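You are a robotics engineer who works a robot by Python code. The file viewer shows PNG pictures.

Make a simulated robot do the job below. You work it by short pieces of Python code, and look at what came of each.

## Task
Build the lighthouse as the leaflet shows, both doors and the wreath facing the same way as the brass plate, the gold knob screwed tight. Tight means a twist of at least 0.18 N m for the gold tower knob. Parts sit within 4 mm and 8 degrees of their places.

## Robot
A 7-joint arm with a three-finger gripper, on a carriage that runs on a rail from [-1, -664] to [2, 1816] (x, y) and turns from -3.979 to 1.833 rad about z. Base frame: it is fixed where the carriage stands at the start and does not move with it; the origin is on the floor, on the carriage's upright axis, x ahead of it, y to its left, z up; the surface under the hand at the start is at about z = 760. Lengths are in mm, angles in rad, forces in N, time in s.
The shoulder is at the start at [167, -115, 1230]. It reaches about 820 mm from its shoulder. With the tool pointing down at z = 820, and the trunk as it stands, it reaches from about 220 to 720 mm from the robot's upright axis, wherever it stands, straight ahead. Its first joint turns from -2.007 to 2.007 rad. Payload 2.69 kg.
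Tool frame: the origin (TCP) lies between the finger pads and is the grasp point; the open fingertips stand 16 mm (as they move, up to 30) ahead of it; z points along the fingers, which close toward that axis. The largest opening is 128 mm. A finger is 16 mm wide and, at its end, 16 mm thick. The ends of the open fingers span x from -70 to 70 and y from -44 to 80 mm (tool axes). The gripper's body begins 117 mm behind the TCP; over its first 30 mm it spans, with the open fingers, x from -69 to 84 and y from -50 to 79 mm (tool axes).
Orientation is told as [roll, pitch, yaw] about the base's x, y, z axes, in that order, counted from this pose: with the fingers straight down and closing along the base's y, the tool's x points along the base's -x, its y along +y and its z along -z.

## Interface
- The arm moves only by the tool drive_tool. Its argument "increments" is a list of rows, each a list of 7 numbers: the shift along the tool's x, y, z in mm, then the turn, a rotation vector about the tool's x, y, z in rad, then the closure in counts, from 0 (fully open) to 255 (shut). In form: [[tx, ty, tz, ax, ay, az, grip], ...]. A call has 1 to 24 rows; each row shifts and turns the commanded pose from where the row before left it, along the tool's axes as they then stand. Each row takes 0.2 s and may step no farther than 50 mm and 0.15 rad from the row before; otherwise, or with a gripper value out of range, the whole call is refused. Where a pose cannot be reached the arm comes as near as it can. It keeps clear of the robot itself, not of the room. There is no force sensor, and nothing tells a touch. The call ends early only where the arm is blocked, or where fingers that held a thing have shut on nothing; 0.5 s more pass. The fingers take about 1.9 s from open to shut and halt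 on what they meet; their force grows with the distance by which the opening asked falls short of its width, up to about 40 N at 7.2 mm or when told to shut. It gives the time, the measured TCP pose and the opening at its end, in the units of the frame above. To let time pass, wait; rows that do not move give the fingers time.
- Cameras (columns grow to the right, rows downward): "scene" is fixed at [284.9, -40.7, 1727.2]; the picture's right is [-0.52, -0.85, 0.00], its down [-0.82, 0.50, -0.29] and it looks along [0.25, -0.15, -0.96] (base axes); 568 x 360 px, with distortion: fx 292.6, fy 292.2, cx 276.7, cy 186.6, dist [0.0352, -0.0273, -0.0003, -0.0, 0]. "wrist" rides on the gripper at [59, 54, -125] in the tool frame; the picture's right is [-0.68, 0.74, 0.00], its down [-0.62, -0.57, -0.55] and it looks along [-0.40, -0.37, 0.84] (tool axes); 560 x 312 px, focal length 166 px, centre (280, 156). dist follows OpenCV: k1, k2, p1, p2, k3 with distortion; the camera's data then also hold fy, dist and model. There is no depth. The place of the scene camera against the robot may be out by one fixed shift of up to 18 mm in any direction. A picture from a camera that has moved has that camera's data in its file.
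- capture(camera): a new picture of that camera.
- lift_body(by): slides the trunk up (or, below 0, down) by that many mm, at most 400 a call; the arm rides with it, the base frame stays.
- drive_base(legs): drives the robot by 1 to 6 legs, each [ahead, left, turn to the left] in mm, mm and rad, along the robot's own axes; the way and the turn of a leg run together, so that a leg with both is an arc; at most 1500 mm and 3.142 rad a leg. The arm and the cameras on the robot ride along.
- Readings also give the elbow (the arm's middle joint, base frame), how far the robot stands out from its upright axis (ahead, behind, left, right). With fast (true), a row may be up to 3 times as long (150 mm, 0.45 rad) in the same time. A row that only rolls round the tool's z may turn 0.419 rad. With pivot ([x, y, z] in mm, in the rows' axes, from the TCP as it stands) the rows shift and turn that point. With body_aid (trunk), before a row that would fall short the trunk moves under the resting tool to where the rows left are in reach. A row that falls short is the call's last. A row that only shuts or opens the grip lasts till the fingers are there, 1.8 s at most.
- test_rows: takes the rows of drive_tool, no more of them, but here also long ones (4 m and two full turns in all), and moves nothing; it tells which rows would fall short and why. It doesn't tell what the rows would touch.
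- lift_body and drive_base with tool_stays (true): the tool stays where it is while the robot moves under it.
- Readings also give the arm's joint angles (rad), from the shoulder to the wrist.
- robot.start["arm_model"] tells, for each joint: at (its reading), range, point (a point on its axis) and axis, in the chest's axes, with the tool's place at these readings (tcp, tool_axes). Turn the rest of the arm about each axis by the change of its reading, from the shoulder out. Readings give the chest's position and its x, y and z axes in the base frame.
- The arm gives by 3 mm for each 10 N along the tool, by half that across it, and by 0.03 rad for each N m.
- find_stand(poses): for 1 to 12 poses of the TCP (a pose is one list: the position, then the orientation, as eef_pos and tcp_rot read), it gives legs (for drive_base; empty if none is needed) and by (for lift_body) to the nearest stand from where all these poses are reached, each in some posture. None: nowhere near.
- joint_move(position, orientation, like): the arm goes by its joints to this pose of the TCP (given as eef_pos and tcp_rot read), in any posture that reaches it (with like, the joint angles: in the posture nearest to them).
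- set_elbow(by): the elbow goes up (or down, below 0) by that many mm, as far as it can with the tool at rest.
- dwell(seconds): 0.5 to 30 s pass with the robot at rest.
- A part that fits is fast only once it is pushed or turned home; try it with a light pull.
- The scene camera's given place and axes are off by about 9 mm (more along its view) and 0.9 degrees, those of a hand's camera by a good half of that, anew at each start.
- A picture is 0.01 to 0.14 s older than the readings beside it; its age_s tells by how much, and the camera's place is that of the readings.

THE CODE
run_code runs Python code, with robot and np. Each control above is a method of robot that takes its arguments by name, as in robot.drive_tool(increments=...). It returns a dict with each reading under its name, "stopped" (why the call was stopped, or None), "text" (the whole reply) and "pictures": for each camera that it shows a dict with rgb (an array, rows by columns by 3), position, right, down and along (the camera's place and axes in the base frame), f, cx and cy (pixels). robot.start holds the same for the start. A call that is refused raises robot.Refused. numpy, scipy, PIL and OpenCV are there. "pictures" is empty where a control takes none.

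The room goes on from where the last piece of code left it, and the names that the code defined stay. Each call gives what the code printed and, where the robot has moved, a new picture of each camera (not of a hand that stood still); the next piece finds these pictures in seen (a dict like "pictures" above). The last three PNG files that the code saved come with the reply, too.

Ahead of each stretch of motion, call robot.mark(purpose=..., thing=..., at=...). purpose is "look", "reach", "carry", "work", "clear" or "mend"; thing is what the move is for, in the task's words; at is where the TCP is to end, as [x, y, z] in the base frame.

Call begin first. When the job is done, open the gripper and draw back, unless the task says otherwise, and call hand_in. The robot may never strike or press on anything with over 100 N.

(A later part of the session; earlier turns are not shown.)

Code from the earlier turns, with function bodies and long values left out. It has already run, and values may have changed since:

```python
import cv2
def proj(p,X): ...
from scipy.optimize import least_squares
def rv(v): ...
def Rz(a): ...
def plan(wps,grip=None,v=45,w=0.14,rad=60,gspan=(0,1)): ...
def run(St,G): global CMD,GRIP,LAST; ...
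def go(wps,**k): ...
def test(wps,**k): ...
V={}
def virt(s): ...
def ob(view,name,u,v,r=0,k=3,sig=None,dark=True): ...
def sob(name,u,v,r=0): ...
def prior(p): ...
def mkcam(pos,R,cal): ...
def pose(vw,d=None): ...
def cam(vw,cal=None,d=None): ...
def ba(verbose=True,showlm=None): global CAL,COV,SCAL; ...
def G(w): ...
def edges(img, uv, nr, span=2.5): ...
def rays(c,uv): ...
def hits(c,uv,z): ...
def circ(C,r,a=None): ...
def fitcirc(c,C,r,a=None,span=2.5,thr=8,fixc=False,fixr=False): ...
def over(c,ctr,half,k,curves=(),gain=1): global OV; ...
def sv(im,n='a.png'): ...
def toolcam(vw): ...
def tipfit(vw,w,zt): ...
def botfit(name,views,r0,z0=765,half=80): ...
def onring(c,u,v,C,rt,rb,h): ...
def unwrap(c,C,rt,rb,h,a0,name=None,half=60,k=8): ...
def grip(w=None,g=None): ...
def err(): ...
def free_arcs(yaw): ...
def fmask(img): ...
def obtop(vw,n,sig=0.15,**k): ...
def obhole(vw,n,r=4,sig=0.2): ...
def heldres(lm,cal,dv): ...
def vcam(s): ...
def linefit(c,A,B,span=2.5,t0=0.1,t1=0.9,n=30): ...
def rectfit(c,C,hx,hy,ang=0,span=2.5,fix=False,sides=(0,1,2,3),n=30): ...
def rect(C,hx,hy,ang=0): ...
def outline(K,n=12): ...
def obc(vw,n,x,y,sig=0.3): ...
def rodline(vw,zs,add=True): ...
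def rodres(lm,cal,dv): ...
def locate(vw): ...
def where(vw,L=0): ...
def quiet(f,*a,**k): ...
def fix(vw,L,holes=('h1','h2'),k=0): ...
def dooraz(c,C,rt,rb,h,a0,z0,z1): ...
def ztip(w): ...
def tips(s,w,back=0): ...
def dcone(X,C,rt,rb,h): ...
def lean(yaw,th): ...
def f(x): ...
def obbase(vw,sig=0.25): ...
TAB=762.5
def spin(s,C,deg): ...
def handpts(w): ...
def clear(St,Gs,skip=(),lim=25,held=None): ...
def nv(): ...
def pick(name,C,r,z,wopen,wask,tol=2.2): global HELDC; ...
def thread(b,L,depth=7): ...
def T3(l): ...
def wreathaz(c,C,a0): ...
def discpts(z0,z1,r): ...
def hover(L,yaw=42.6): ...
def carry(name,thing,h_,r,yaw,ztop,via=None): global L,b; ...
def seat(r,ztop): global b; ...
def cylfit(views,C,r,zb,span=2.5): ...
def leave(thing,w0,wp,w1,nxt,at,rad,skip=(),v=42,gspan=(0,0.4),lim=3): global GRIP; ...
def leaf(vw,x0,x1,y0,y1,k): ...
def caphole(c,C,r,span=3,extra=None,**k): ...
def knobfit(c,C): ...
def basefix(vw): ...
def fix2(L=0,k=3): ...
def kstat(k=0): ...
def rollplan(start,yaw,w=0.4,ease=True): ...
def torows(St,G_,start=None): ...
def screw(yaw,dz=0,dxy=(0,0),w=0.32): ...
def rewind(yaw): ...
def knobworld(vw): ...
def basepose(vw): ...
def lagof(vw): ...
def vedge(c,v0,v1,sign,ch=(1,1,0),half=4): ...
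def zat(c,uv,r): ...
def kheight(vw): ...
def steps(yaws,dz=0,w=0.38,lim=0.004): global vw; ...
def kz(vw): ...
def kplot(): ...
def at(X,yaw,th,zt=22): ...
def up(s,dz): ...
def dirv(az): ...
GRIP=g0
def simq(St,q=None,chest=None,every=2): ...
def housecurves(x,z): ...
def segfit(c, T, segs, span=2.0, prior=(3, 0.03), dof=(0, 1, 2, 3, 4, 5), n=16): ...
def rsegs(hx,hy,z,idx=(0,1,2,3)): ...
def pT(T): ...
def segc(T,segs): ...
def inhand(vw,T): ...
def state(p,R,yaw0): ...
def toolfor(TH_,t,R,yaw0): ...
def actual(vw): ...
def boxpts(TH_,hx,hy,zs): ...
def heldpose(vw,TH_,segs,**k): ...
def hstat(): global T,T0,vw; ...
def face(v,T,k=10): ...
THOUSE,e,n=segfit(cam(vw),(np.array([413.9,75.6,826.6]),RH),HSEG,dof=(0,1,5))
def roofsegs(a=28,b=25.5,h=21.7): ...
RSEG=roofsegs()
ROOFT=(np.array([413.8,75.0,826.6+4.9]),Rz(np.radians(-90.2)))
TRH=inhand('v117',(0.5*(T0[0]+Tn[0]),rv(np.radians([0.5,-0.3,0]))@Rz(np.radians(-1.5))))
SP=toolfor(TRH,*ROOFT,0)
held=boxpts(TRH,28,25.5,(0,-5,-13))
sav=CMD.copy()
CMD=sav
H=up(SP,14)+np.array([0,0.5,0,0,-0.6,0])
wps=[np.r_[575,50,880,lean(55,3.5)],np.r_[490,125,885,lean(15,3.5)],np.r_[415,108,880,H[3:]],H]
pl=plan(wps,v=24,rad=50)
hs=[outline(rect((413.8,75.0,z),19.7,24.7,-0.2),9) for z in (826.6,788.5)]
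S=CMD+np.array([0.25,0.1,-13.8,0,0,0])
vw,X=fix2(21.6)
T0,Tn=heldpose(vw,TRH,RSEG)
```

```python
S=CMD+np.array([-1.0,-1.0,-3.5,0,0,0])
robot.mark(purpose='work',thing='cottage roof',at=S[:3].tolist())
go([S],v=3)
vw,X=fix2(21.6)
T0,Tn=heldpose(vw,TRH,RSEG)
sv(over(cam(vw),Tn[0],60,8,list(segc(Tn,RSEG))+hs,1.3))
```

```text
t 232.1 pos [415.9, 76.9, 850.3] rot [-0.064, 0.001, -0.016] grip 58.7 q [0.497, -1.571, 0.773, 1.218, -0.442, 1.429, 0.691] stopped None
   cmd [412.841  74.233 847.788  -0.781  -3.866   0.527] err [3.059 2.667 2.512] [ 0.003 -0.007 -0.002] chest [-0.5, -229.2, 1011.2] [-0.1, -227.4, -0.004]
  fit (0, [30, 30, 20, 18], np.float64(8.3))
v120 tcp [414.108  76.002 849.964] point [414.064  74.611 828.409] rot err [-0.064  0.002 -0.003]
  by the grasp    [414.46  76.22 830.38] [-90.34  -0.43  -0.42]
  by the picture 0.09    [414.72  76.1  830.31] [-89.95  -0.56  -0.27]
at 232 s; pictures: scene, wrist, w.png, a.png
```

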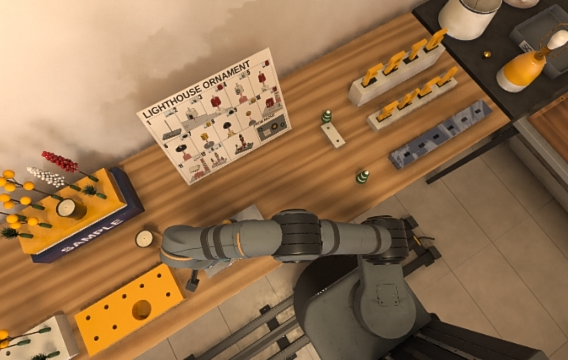

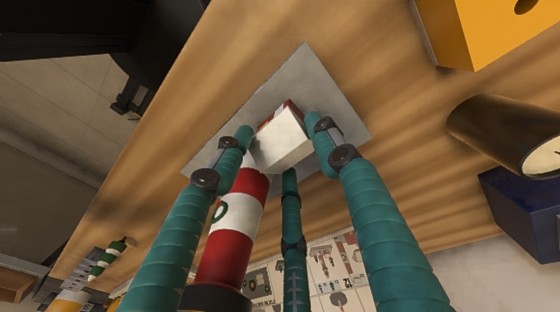

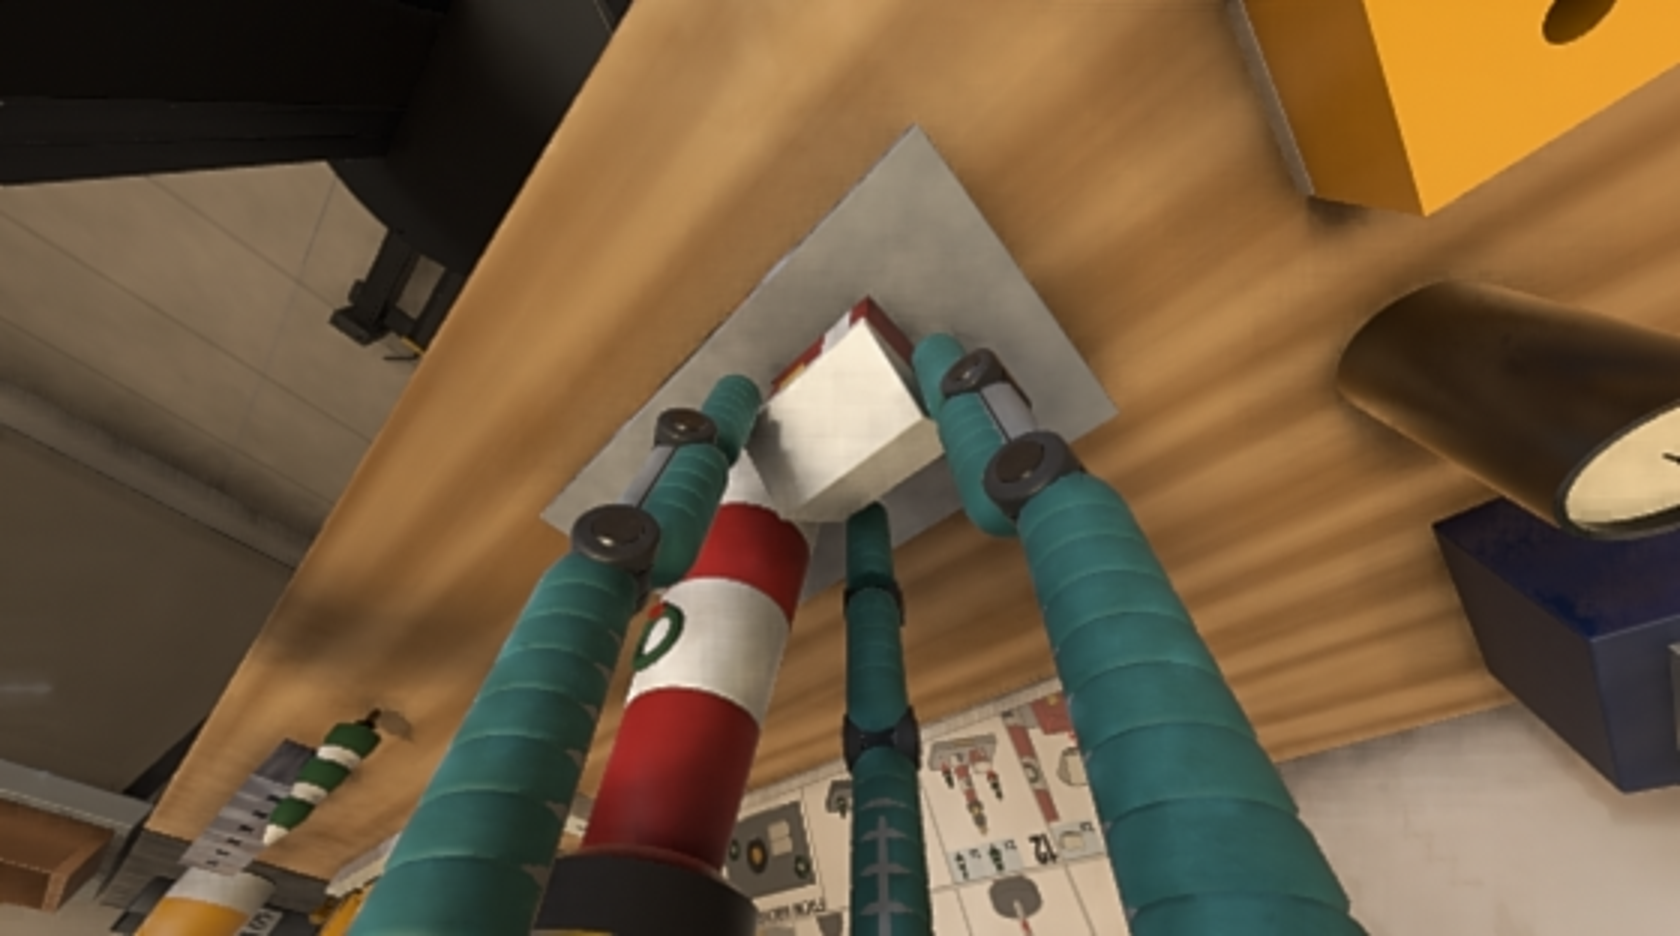

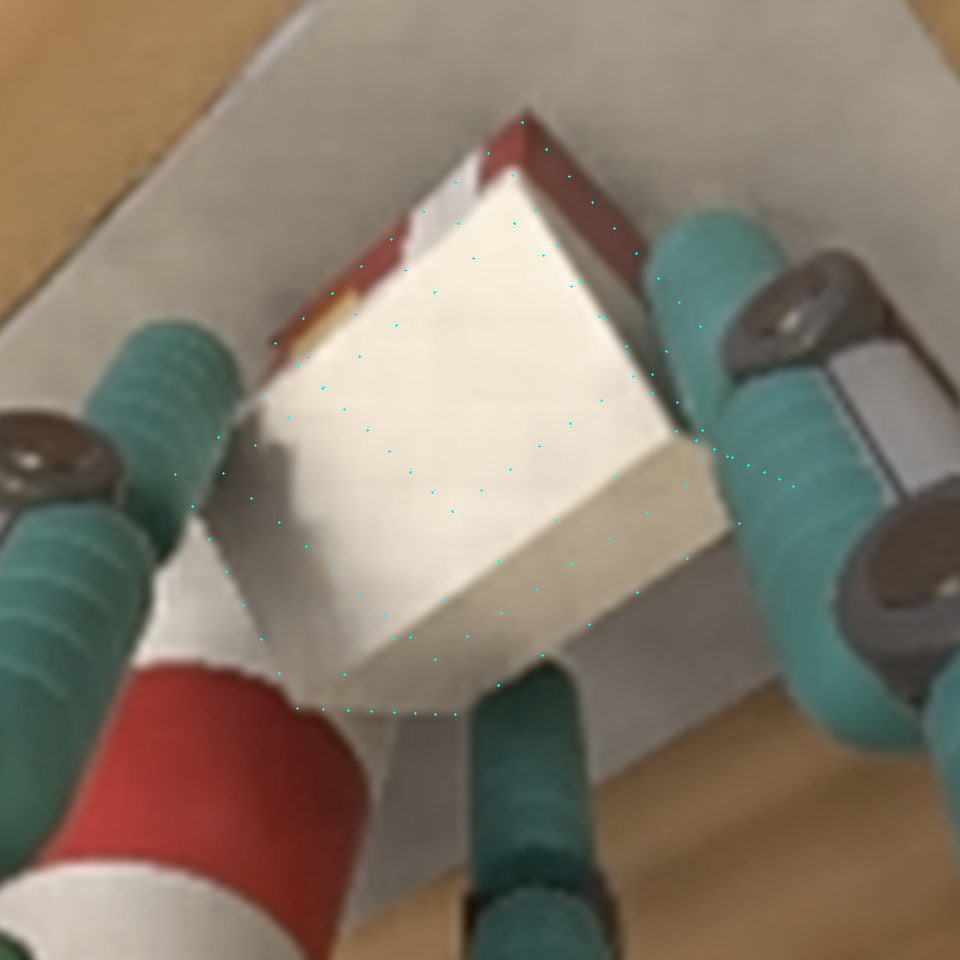

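```python
S=CMD+np.array([0,0,-4.5,0,0,0])
robot.mark(purpose='work',thing='cottage roof',at=S[:3].tolist())
go([S],v=3)
vw,X=fix2(21.6)
T0,Tn=heldpose(vw,TRH,RSEG)
sv(over(cam(vw),Tn[0],60,8,list(segc(Tn,RSEG))+hs,1.3))
```

```text
t 233.1 pos [413.6, 77.1, 849.6] rot [-0.07, -0.004, -0.016] grip 58.7 q [0.494, -1.569, 0.777, 1.218, -0.445, 1.429, 0.693] stopped None
   cmd [412.841  74.233 843.288  -0.781  -3.866   0.527] err [0.759 2.867 6.312] [-0.003 -0.012 -0.002] chest [-0.9, -229.6, 1011.2] [-0.1, -227.5, -0.004]
  fit (0, [30, 30, 20, 21], np.float64(7.2))
v121 tcp [413.386  75.938 849.163] point [413.424  74.453 827.614] rot err [-0.069 -0.002 -0.001]
  by the grasp    [413.81  76.07 829.58] [-90.26  -0.68  -0.63]
  by the picture 0.1    [413.84  76.26 830.91] [-89.69   0.49  -0.19]
at 233 s; pictures: scene, wrist, w.png, a.png
```

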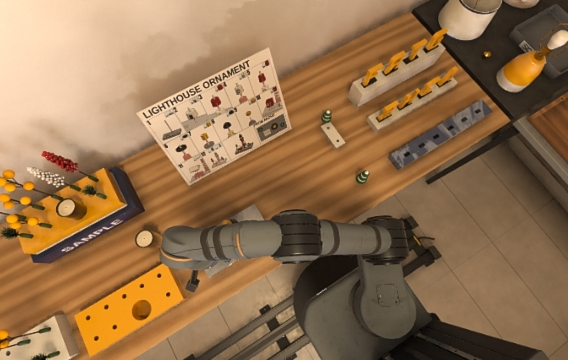

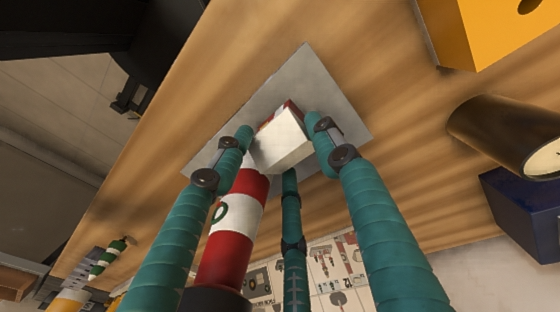

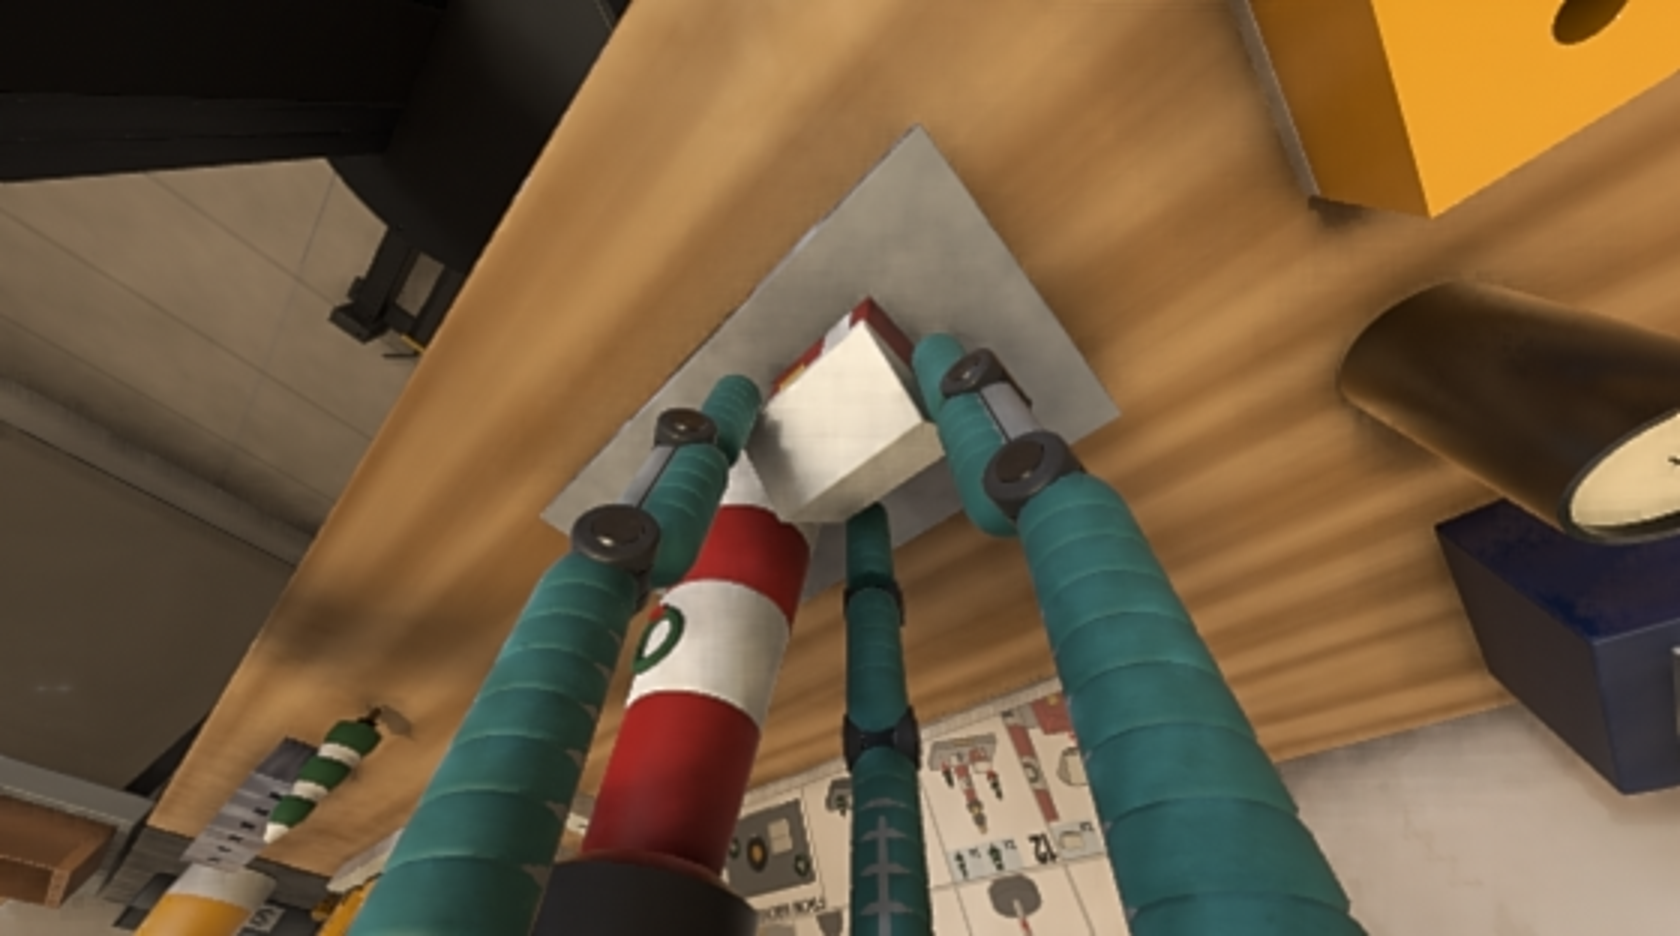

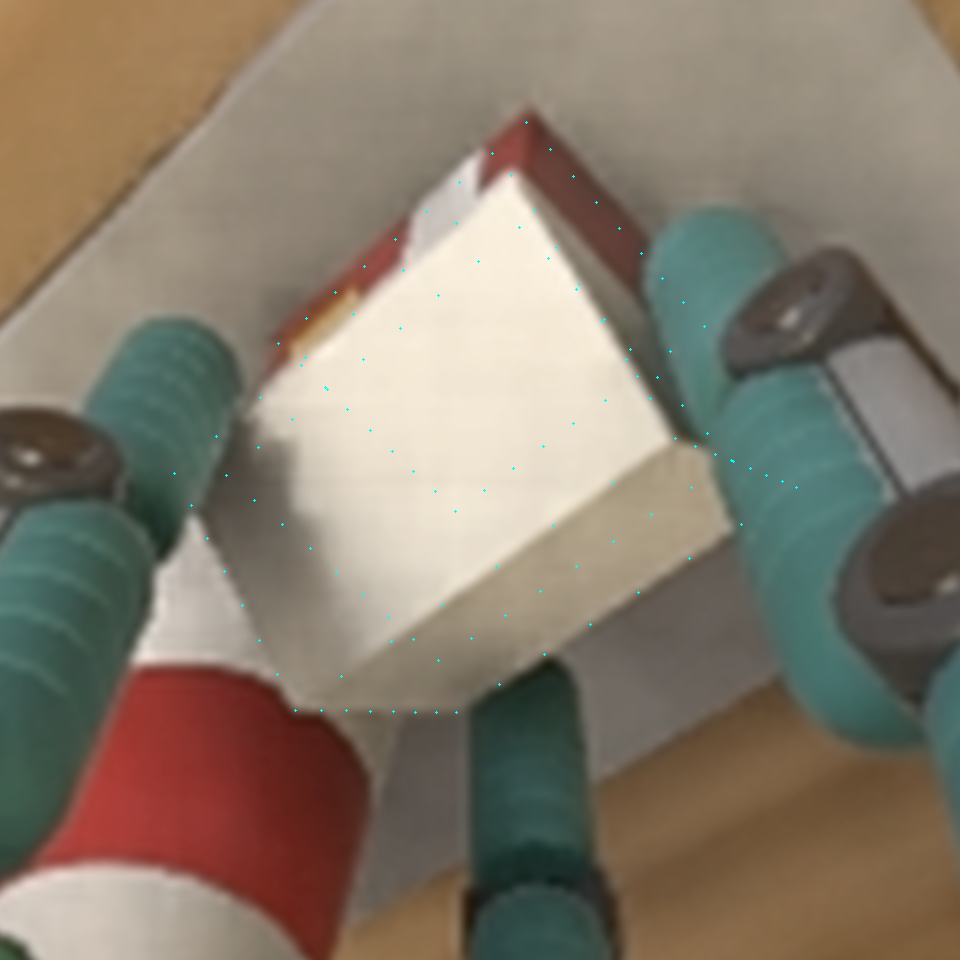

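```python
S=np.array([413.0,74.6,853.3,*CMD[3:]])
robot.mark(purpose='work',thing='cottage roof',at=S[:3].tolist())
go([S],v=5)
vw,X=fix2(21.6)
T0,Tn=heldpose(vw,TRH,RSEG)
sv(np.hstack([over(cam(v_),np.array([400,90,800.]),35,9,hs,1.3) for v_ in('v118','v121',vw)]))
```

```text
t 234.1 pos [414.0, 76.1, 853.6] rot [-0.067, 0.003, -0.015] grip 58.3 q [0.49, -1.564, 0.766, 1.22, -0.443, 1.44, 0.684] stopped None
   cmd [413.     74.6   853.3    -0.781  -3.866   0.527] err [1.  1.5 0.3] [ 0.001 -0.005 -0.001] chest [-0.5, -229.2, 1011.0] [-0.1, -227.5, -0.004]
  fit (0, [30, 30, 17, 21], np.float64(7.3))
v122 tcp [413.278  75.338 853.094] point [413.183  73.897 831.542] rot err [-0.067  0.004 -0.002]
  by the grasp    [413.58  75.51 833.5 ] [-90.29  -0.56  -0.28]
  by the picture 0.1    [413.4   75.93 835.57] [-89.7    0.81  -0.05]
at 234 s; pictures: scene, wrist, w.png, a.png
```

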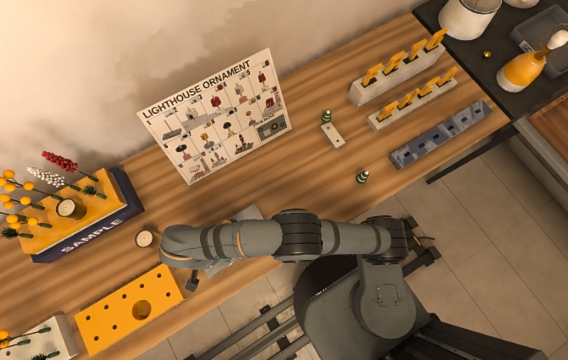

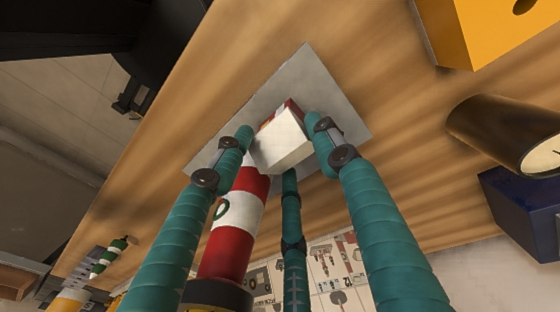

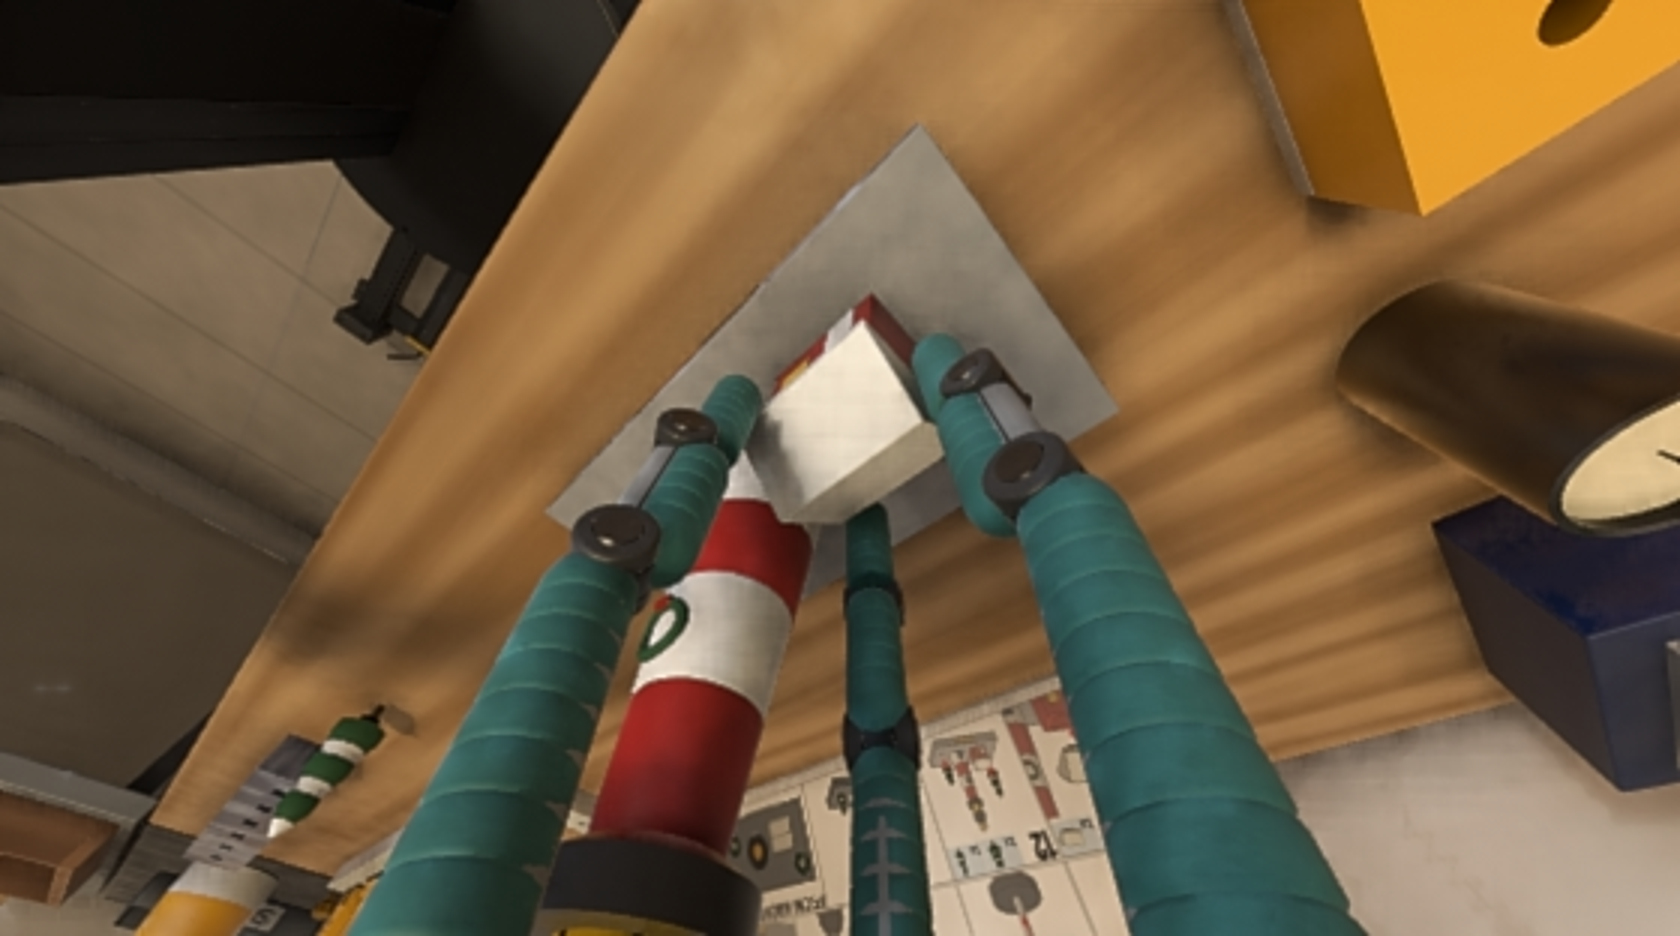

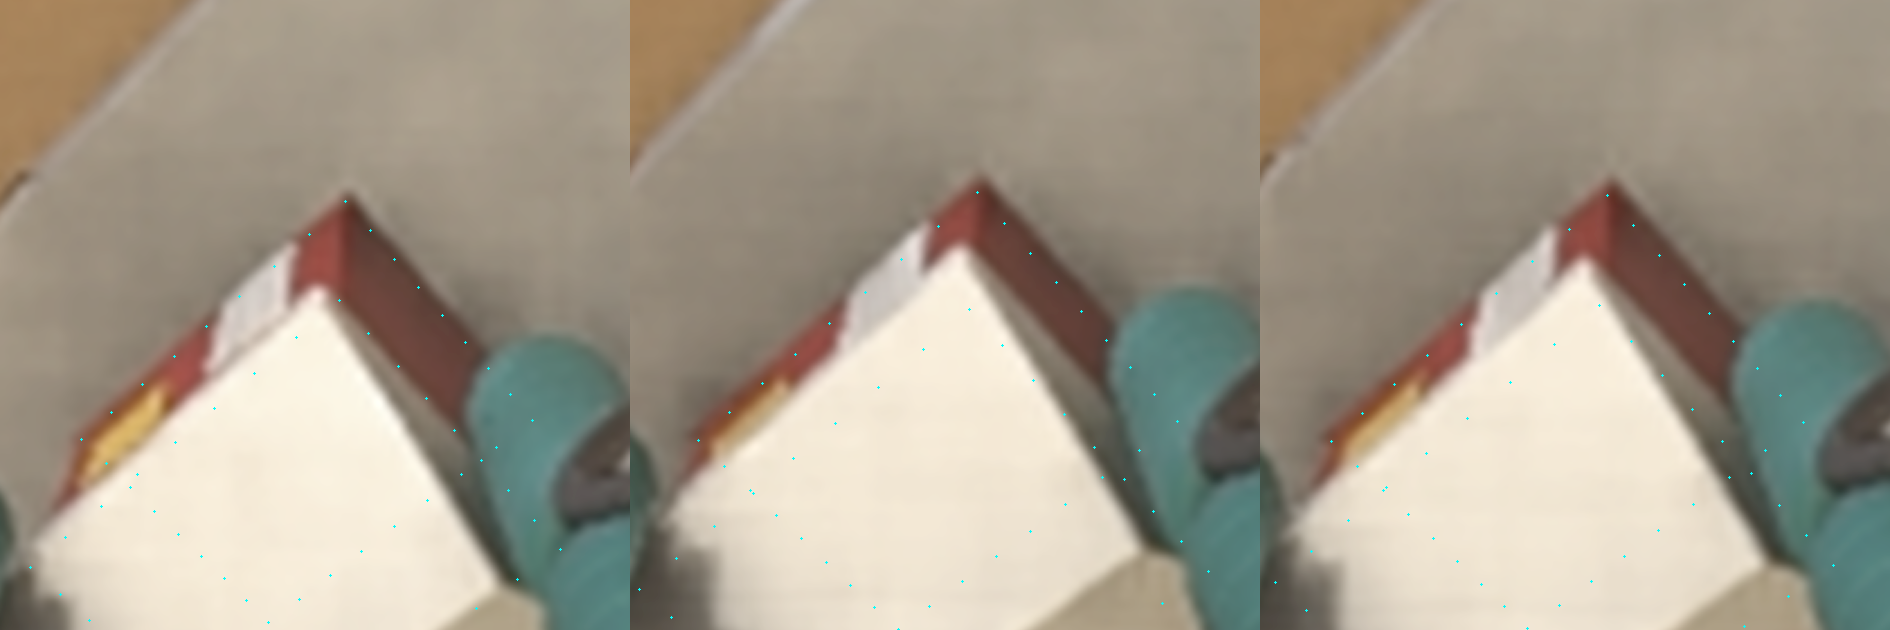

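```python
S=np.array([413.0,74.3,847.3,*CMD[3:]])
robot.mark(purpose='work',thing='cottage roof',at=S[:3].tolist())
go([S],v=4)
robot.mark(purpose='clear',thing='cottage roof',at=[425,100,905])
S2=up(S,1.5)
run(np.array([S2,up(S2,1)]),[G(65),G(73)])
vw,X=fix2(21.6)
Tf,e,n=segfit(cam(vw),(np.array([413.8,75.5,830.6]),Rz(np.radians(-90))),RSEG); pT(Tf); print(e,n)
sv(over(cam(vw),Tf[0],60,8,list(segc(Tf,RSEG))+hs,1.3))
ims=[]
for v_,P in [('v21',(379.7,-450,812)),('v29',(379.7,-450,812)),('v30',(379.7,-450,812)),('v43',(379.7,-450,812)),('v57',(379.7,-450,812)),('v58',(379.7,-450,812)),('v64',(379.7,-450,812)),('v104',(379.7,-450,812))]:
    for PP in (P,(632.8,-479,800)):
        c=cam(v_); print(v_,PP,proj(c,np.array(PP,float)).round(0),np.linalg.norm(c['position']-PP).round(0),c['position'].round(0))
```

```text
t 235.1 pos [414.1, 76.3, 849.9] rot [-0.069, -0.001, -0.015] grip 58.3 q [0.492, -1.567, 0.775, 1.222, -0.443, 1.429, 0.693] stopped None
   cmd [413.     74.3   847.3    -0.781  -3.866   0.527] err [1.1 2.  2.6] [-0.002 -0.009 -0.001] chest [-0.6, -229.4, 1011.2] [-0.1, -227.5, -0.004]
t 235.8 pos [413.8, 76.2, 849.9] rot [-0.068, 0.006, -0.016] grip 72.3 q [0.492, -1.564, 0.773, 1.222, -0.438, 1.431, 0.686] stopped None
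   cmd [413.     74.3   849.8    -0.781  -3.866   0.527] err [0.8 1.9 0.1] [-0.    -0.002 -0.002] chest [-0.5, -229.2, 1011.1] [-0.1, -227.5, -0.004]
  fit (0, [30, 27, 18, 20], np.float64(7.3))
v123 tcp [412.988  75.07  849.04 ] point [412.822  73.609 827.49 ] rot err [-0.068  0.008 -0.002]
    [413.54  75.3  830.87] [-90.13  -0.05  -0.29]
0.09 [16, 16, 16, 16, 16, 15, 16]
v21 (379.7, -450, 812) [81. 96.] 244.0 [ 343. -264.  967.]
v21 (632.8, -479, 800) [162. 240.] 397.0 [ 343. -264.  967.]
v29 (379.7, -450, 812) [347.  28.] 163.0 [ 425. -466.  967.]
v29 (632.8, -479, 800) [140. 159.] 267.0 [ 425. -466.  967.]
v30 (379.7, -450, 812) [371.  19.] 131.0 [ 428. -467.  933.]
v30 (632.8, -479, 800) [117. 175.] 244.0 [ 428. -467.  933.]
v43 (379.7, -450, 812) [-58.  95.] 310.0 [ 346. -173.  947.]
v43 (632.8, -479, 800) [ 99. 248.] 445.0 [ 346. -173.  947.]
v57 (379.7, -450, 812) [430.  43.] 170.0 [ 384. -549.  951.]
v57 (632.8, -479, 800) [325. 239.] 299.0 [ 384. -549.  951.]
v58 (379.7, -450, 812) [480.  42.] 146.0 [ 384. -551.  918.]
v58 (632.8, -479, 800) [331. 262.] 284.0 [ 384. -551.  918.]
v64 (379.7, -450, 812) [ 1471. -1201.] 277.0 [ 620. -468.  947.]
v64 (632.8, -479, 800) [261.  52.] 148.0 [ 620. -468.  947.]
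v104 (379.7, -450, 812) [128. 233.] 625.0 [355. 155. 968.]
v104 (632.8, -479, 800) [206. 265.] 712.0 [355. 155. 968.]
at 236 s; pictures: scene, wrist, w.png, a.png
```

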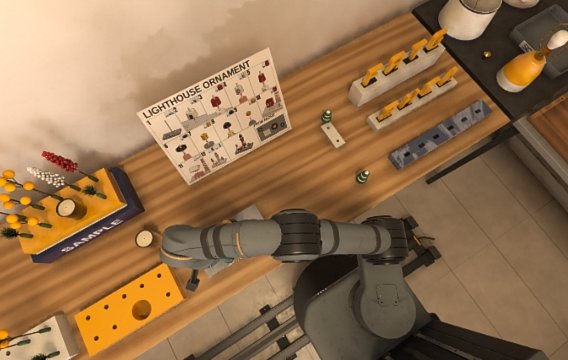

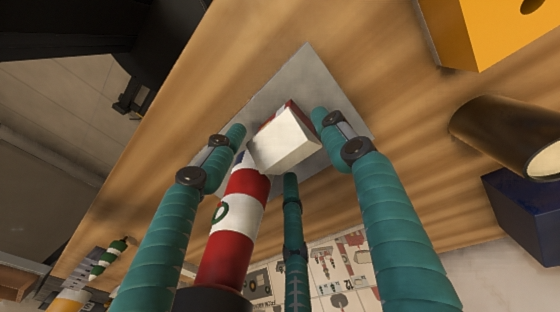

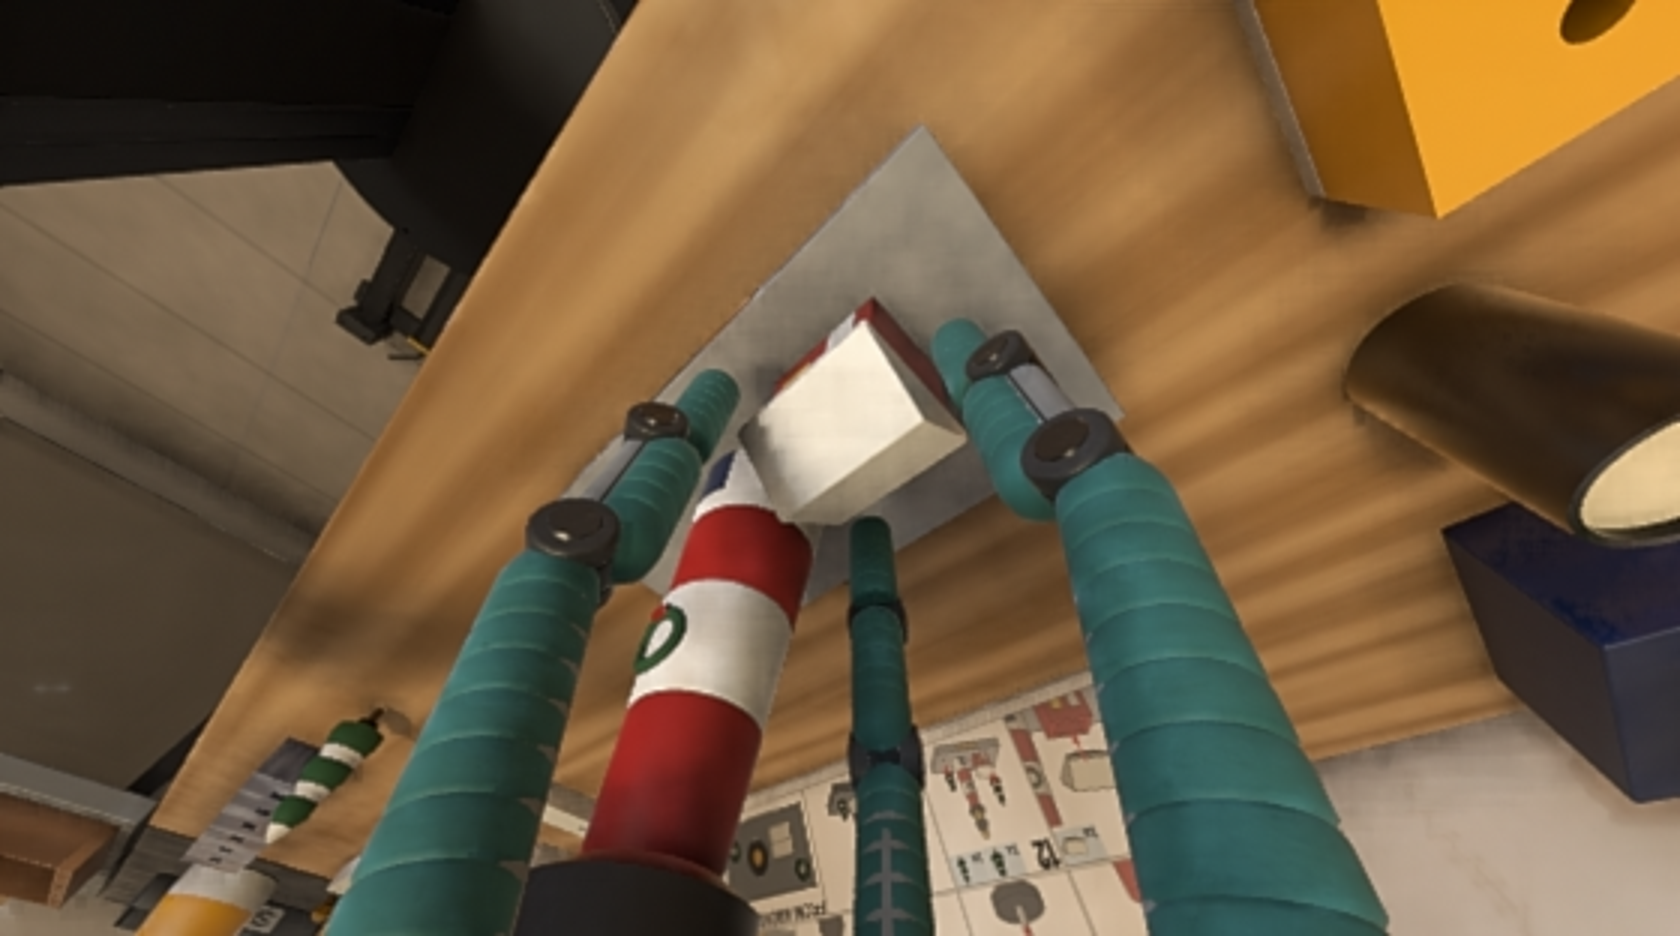

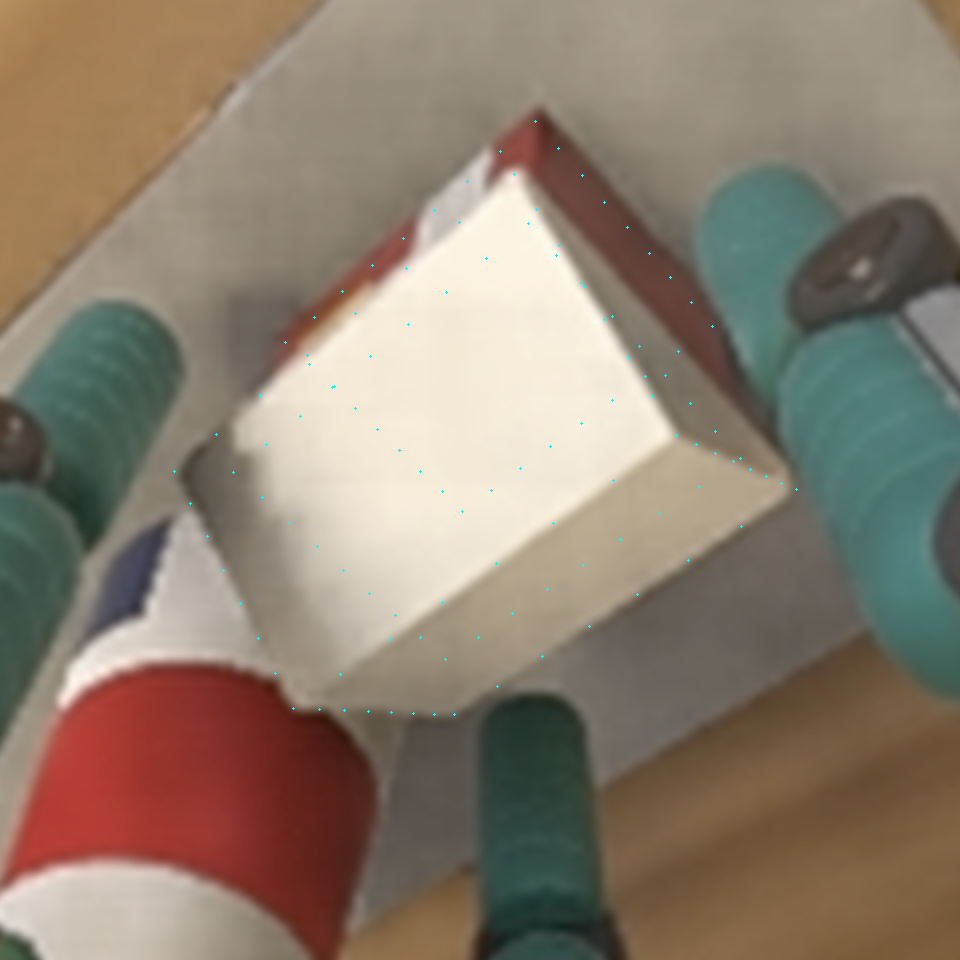

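```python
def side(c,xy,z0=755,z1=870,hw=28,k=6,gain=1.5,grid=True):
    d=np.r_[np.array(xy)-c['position'][:2],0]; d/=np.linalg.norm(d); rt=np.array([d[1],-d[0],0])
    u=np.arange(-hw,hw,1/k); z=np.arange(z1,z0,-1/k); U,Z=np.meshgrid(u,z)
    X=np.r_[xy,0]+U[...,None]*rt+Z[...,None]*[0,0,1]
    uv=proj(c,X.reshape(-1,3)).reshape(*U.shape,2).astype(np.float32)-0.5
    im=cv2.remap(np.asarray(c['rgb'],np.float32),uv[...,0],uv[...,1],cv2.INTER_CUBIC)
    im=np.ascontiguousarray((255*np.clip(im/255,0,1)**(1/gain)).astype(np.uint8))
    if grid:
        for zz in range(int(np.ceil(z0/10)*10),int(z1),10):
            y=int((z1-zz)*k); cv2.line(im,(0,y),(12,y),(255,255,0),1); cv2.putText(im,str(zz),(14,y+4),0,0.4,(255,255,0),1); cv2.circle(im,(hw*k,y),1,(255,0,255),-1)
    return im
sv(np.hstack([side(cam(v_),(379.7,-450.1)) for v_ in('v21','v104','v123','v57','v58')]),'a.png')
sv(np.hstack([side(cam(v_),(632.8,-479.1)) for v_ in('v29','v30','v57','v58','v64')]),'b.png')
```

```text
at 236 s; pictures: a.png, b.png
```

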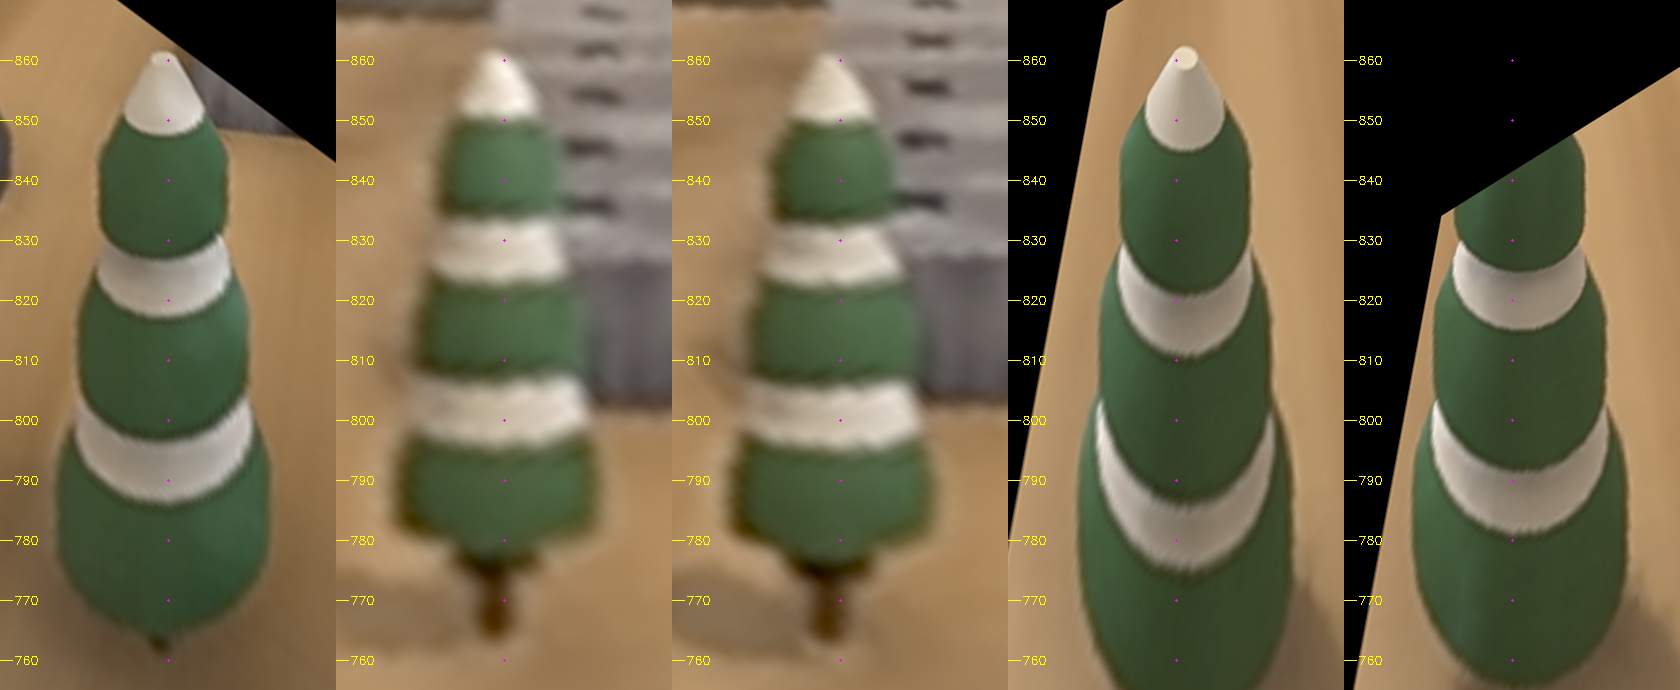

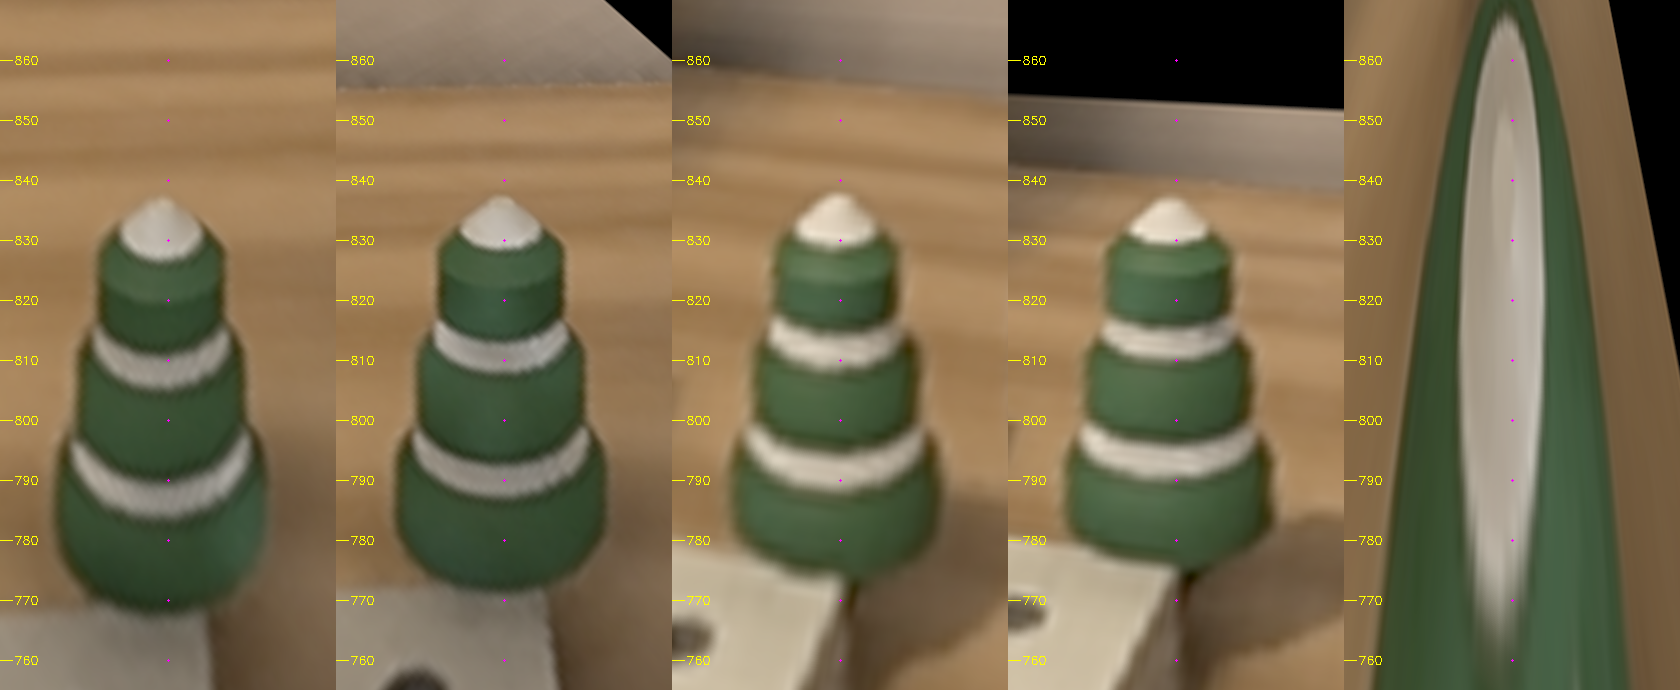

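```python
from scipy.ndimage import map_coordinates, gaussian_filter
# tree model: z0, tier height, cylinder height, r1..3, white edge height, rw1..3 ; origin at the peg's end
TP={'t1':np.array([20,26,10,17.5,14,10.7,18,14.3,11,6.5]),'t2':np.array([20,18,10,17.5,14,10.7,14,14.3,11,6.5])}
def trad(P,z):
    z0,Ht,hc=P[:3]; r=np.where((z>0)&(z<z0),3.,0.)
    for i in range(3):
        h=z-z0-i*Ht; m=(h>=0)&(h<Ht); r=np.where(m,np.where(h<hc,P[3+i],P[3+i]+(P[7+i]-P[3+i])*(h-hc)/(P[6]-hc)),r)
    return r
def tfeat():
    F=[]
    for i in range(3):
        for a in np.arange(-80,81,8.): F.append((0,i,a))
        for a in np.arange(-176,180,8. if i<2 else 12.): F.append((1,i,a))
        for h in (.15,.4,.65,.9): F+= [(2,i,h),(3,i,h)]
    return np.array(F)
def tpts(P,T,c,F):
    cl=T[1].T@(c['position']-T[0]); a0=np.arctan2(cl[1],cl[0]); D=np.hypot(*cl[:2]); k=F[:,0]; i=F[:,1].astype(int)
    r=np.where(k==1,P[7+i],P[3+i]); z=P[0]+i*P[1]+np.where(k==0,0,np.where(k==1,P[6],F[:,2]*P[2]))
    sa=np.arccos(np.clip(r/D,0,1)); a=a0+np.where(k<2,np.radians(F[:,2]),np.where(k==2,sa,-sa))
    e=np.stack([np.cos(a),np.sin(a),0*a],1); X=e*r[:,None]; X[:,2]=z
    tg=np.where((k<2)[:,None],np.stack([-np.sin(a),np.cos(a),0*a],1),[0,0,1.])
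    return X,tg,e,cl,(k!=0)|(np.abs(np.radians(F[:,2]))<sa)
def handhide(vw,Xw):
    p,R=pose(vw); w=V[vw]['read'].get('opening',None) or [b for a,b in V[vw]['read'].items() if 'grip' in a][0]
    Hh=handpts(float(np.ravel(w)[0]))[:96]; Hw=p+Hh[:,:3]@R.T; C=cam(vw)['position']; d=Xw-C; L=np.linalg.norm(d,axis=1); d/=L[:,None]
    t=np.clip((Hw-C)@d.T,0,L[None]); dist=np.linalg.norm(C+t[...,None]*d[None]-Hw[:,None],axis=2)-Hh[:,3:4]
    return dist.min(0)<1.2
def tedges(vw,P,T,span=2.5):
    c=cam(vw); F=tfeat(); X,tg,e,cl,ok=tpts(P,T,c,F)
    d=cl-X; d/=np.linalg.norm(d,axis=1)[:,None]
    Y=(X+e*0.3)[None]+np.arange(2,90,1.)[:,None,None]*d[None]; ok&=~(np.hypot(Y[...,0],Y[...,1])<trad(P,Y[...,2])).any(0)
    Y=(X-e*1.5)[None]+np.arange(5,90,1.)[:,None,None]*d[None]; ok&=(F[:,0]!=1)|~((np.hypot(Y[...,0],Y[...,1])<trad(P,Y[...,2]))&(Y[...,2]>P[0]+(F[:,1]+1)*P[1])).any(0)
    Wd=lambda A:T[0]+A@T[1].T
    ok&=~handhide(vw,Wd(X))
    uv=proj(c,Wd(X)); t=proj(c,Wd(X+.1*tg))-uv; t/=np.linalg.norm(t,axis=1)[:,None]; n=np.stack([t[:,1],-t[:,0]],1)
    n*=np.sign(((proj(c,Wd(X+.1*e))-uv)*n).sum(1))[:,None]
    ok&=(uv[:,0]>4)&(uv[:,0]<556)&(uv[:,1]>4)&(uv[:,1]<308)
    s=np.arange(-span-.5,span+.51,.1); Q=uv[:,None]+s[None,:,None]*n[:,None]-0.5
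    I=map_coordinates(gaussian_filter(np.asarray(c['rgb'],float)[...,0],0.5),[Q[...,1],Q[...,0]],order=3,mode='nearest')
    g=(I[:,10:]-I[:,:-10])*np.where(F[:,0]==1,-1,1)[:,None]; j=g.argmax(1); ok&=(g.max(1)>9)&(j>0)&(j<g.shape[1]-1)
    return F[ok],(uv+s[5:-5][j][:,None]*n)[ok],n[ok]
def tres(vw,P,T,E,c=None):
    c=cam(vw) if c is None else c
    if not len(E[0]): return np.zeros(0)
    return ((proj(c,T[0]+tpts(P,T,c,E[0])[0]@T[1].T)-E[1])*E[2]).sum(1)
def tmodel(name,xy,views,sig=0.7):
    x=np.r_[TP[name],xy,np.zeros(3*len(views))]; x0=x.copy(); cs=[cam(v) for v in views]
    Tv=lambda x,i:(np.r_[x[10:12],TAB]+x[12+3*i:15+3*i],np.eye(3))
    for it in range(4):
        E=[tedges(v,x[:10],Tv(x,i),2.5 if it<2 else 1.2) for i,v in enumerate(views)]
        f=lambda x:np.concatenate([tres(v,x[:10],Tv(x,i),E[i],cs[i]) for i,v in enumerate(views)]+[x[12:]/sig*.25,(x[:10]-x0[:10])*.03,(x[2:3]-10)])
        s=least_squares(f,x,loss='soft_l1',f_scale=.3); x=s.x
    print(name,x[:10].round(2),x[10:12].round(2),np.median(np.abs(s.fun)).round(3),[len(e[0]) for e in E]); print(x[12:].reshape(-1,3).round(2))
    return x,E
print(V['v57']['read'].keys())
vs1=['v21','v29','v57','v58']; x1,E1=tmodel('t1',(379.7,-450.1),vs1)
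vs2=['v29','v30','v57','v58','v64']; x2,E2=tmodel('t2',(632.8,-479.1),vs2)
def tshow(vw,E,half=45,k=6):
    u=E[1].mean(0); im=over(cam(vw),u,half,k,(),1.4)
    for q in (E[1]-u+half)*k: cv2.circle(im,(int(q[0]),int(q[1])),1,(255,0,255),-1)
    return im
sv(np.hstack([tshow(v,e,50,4) for v,e in zip(vs1,E1)]),'a.png'); sv(np.hstack([tshow(v,e,42,4) for v,e in zip(vs2,E2)]),'b.png')
```

```text
dict_keys(['stopped', 'clock', 'eef_pos', 'tcp_rot', 'grip_width', 'joint angles', 'elbow', "joints allow a turn about the tool's z of", 'trunk travel left (down, up)', 'robot x, y, heading', 'stands out', 'chest position', 'chest axes'])
t1 [20.71 25.58 10.   17.78 14.29 10.88 17.18 14.57 11.09  6.65] [ 380.72 -449.69] 0.101 [156, 116, 148, 129]
[[-0.27  0.06  0.46]
 [-0.3  -0.17 -0.64]
 [ 0.42  0.02  0.15]
 [ 0.17  0.09 -0.03]]
t2 [21.34 17.27 10.   17.7  14.17 10.67 12.92 14.64 11.15  6.63] [ 634.05 -478.05] 0.095 [156, 159, 51, 5, 48]
[[-0.32  0.13 -0.5 ]
 [ 0.23 -0.52 -0.03]
 [-0.07  0.15  0.25]
 [-0.16  0.69 -0.08]
 [ 0.33 -0.4   0.28]]
at 236 s; pictures: a.png, b.png
```

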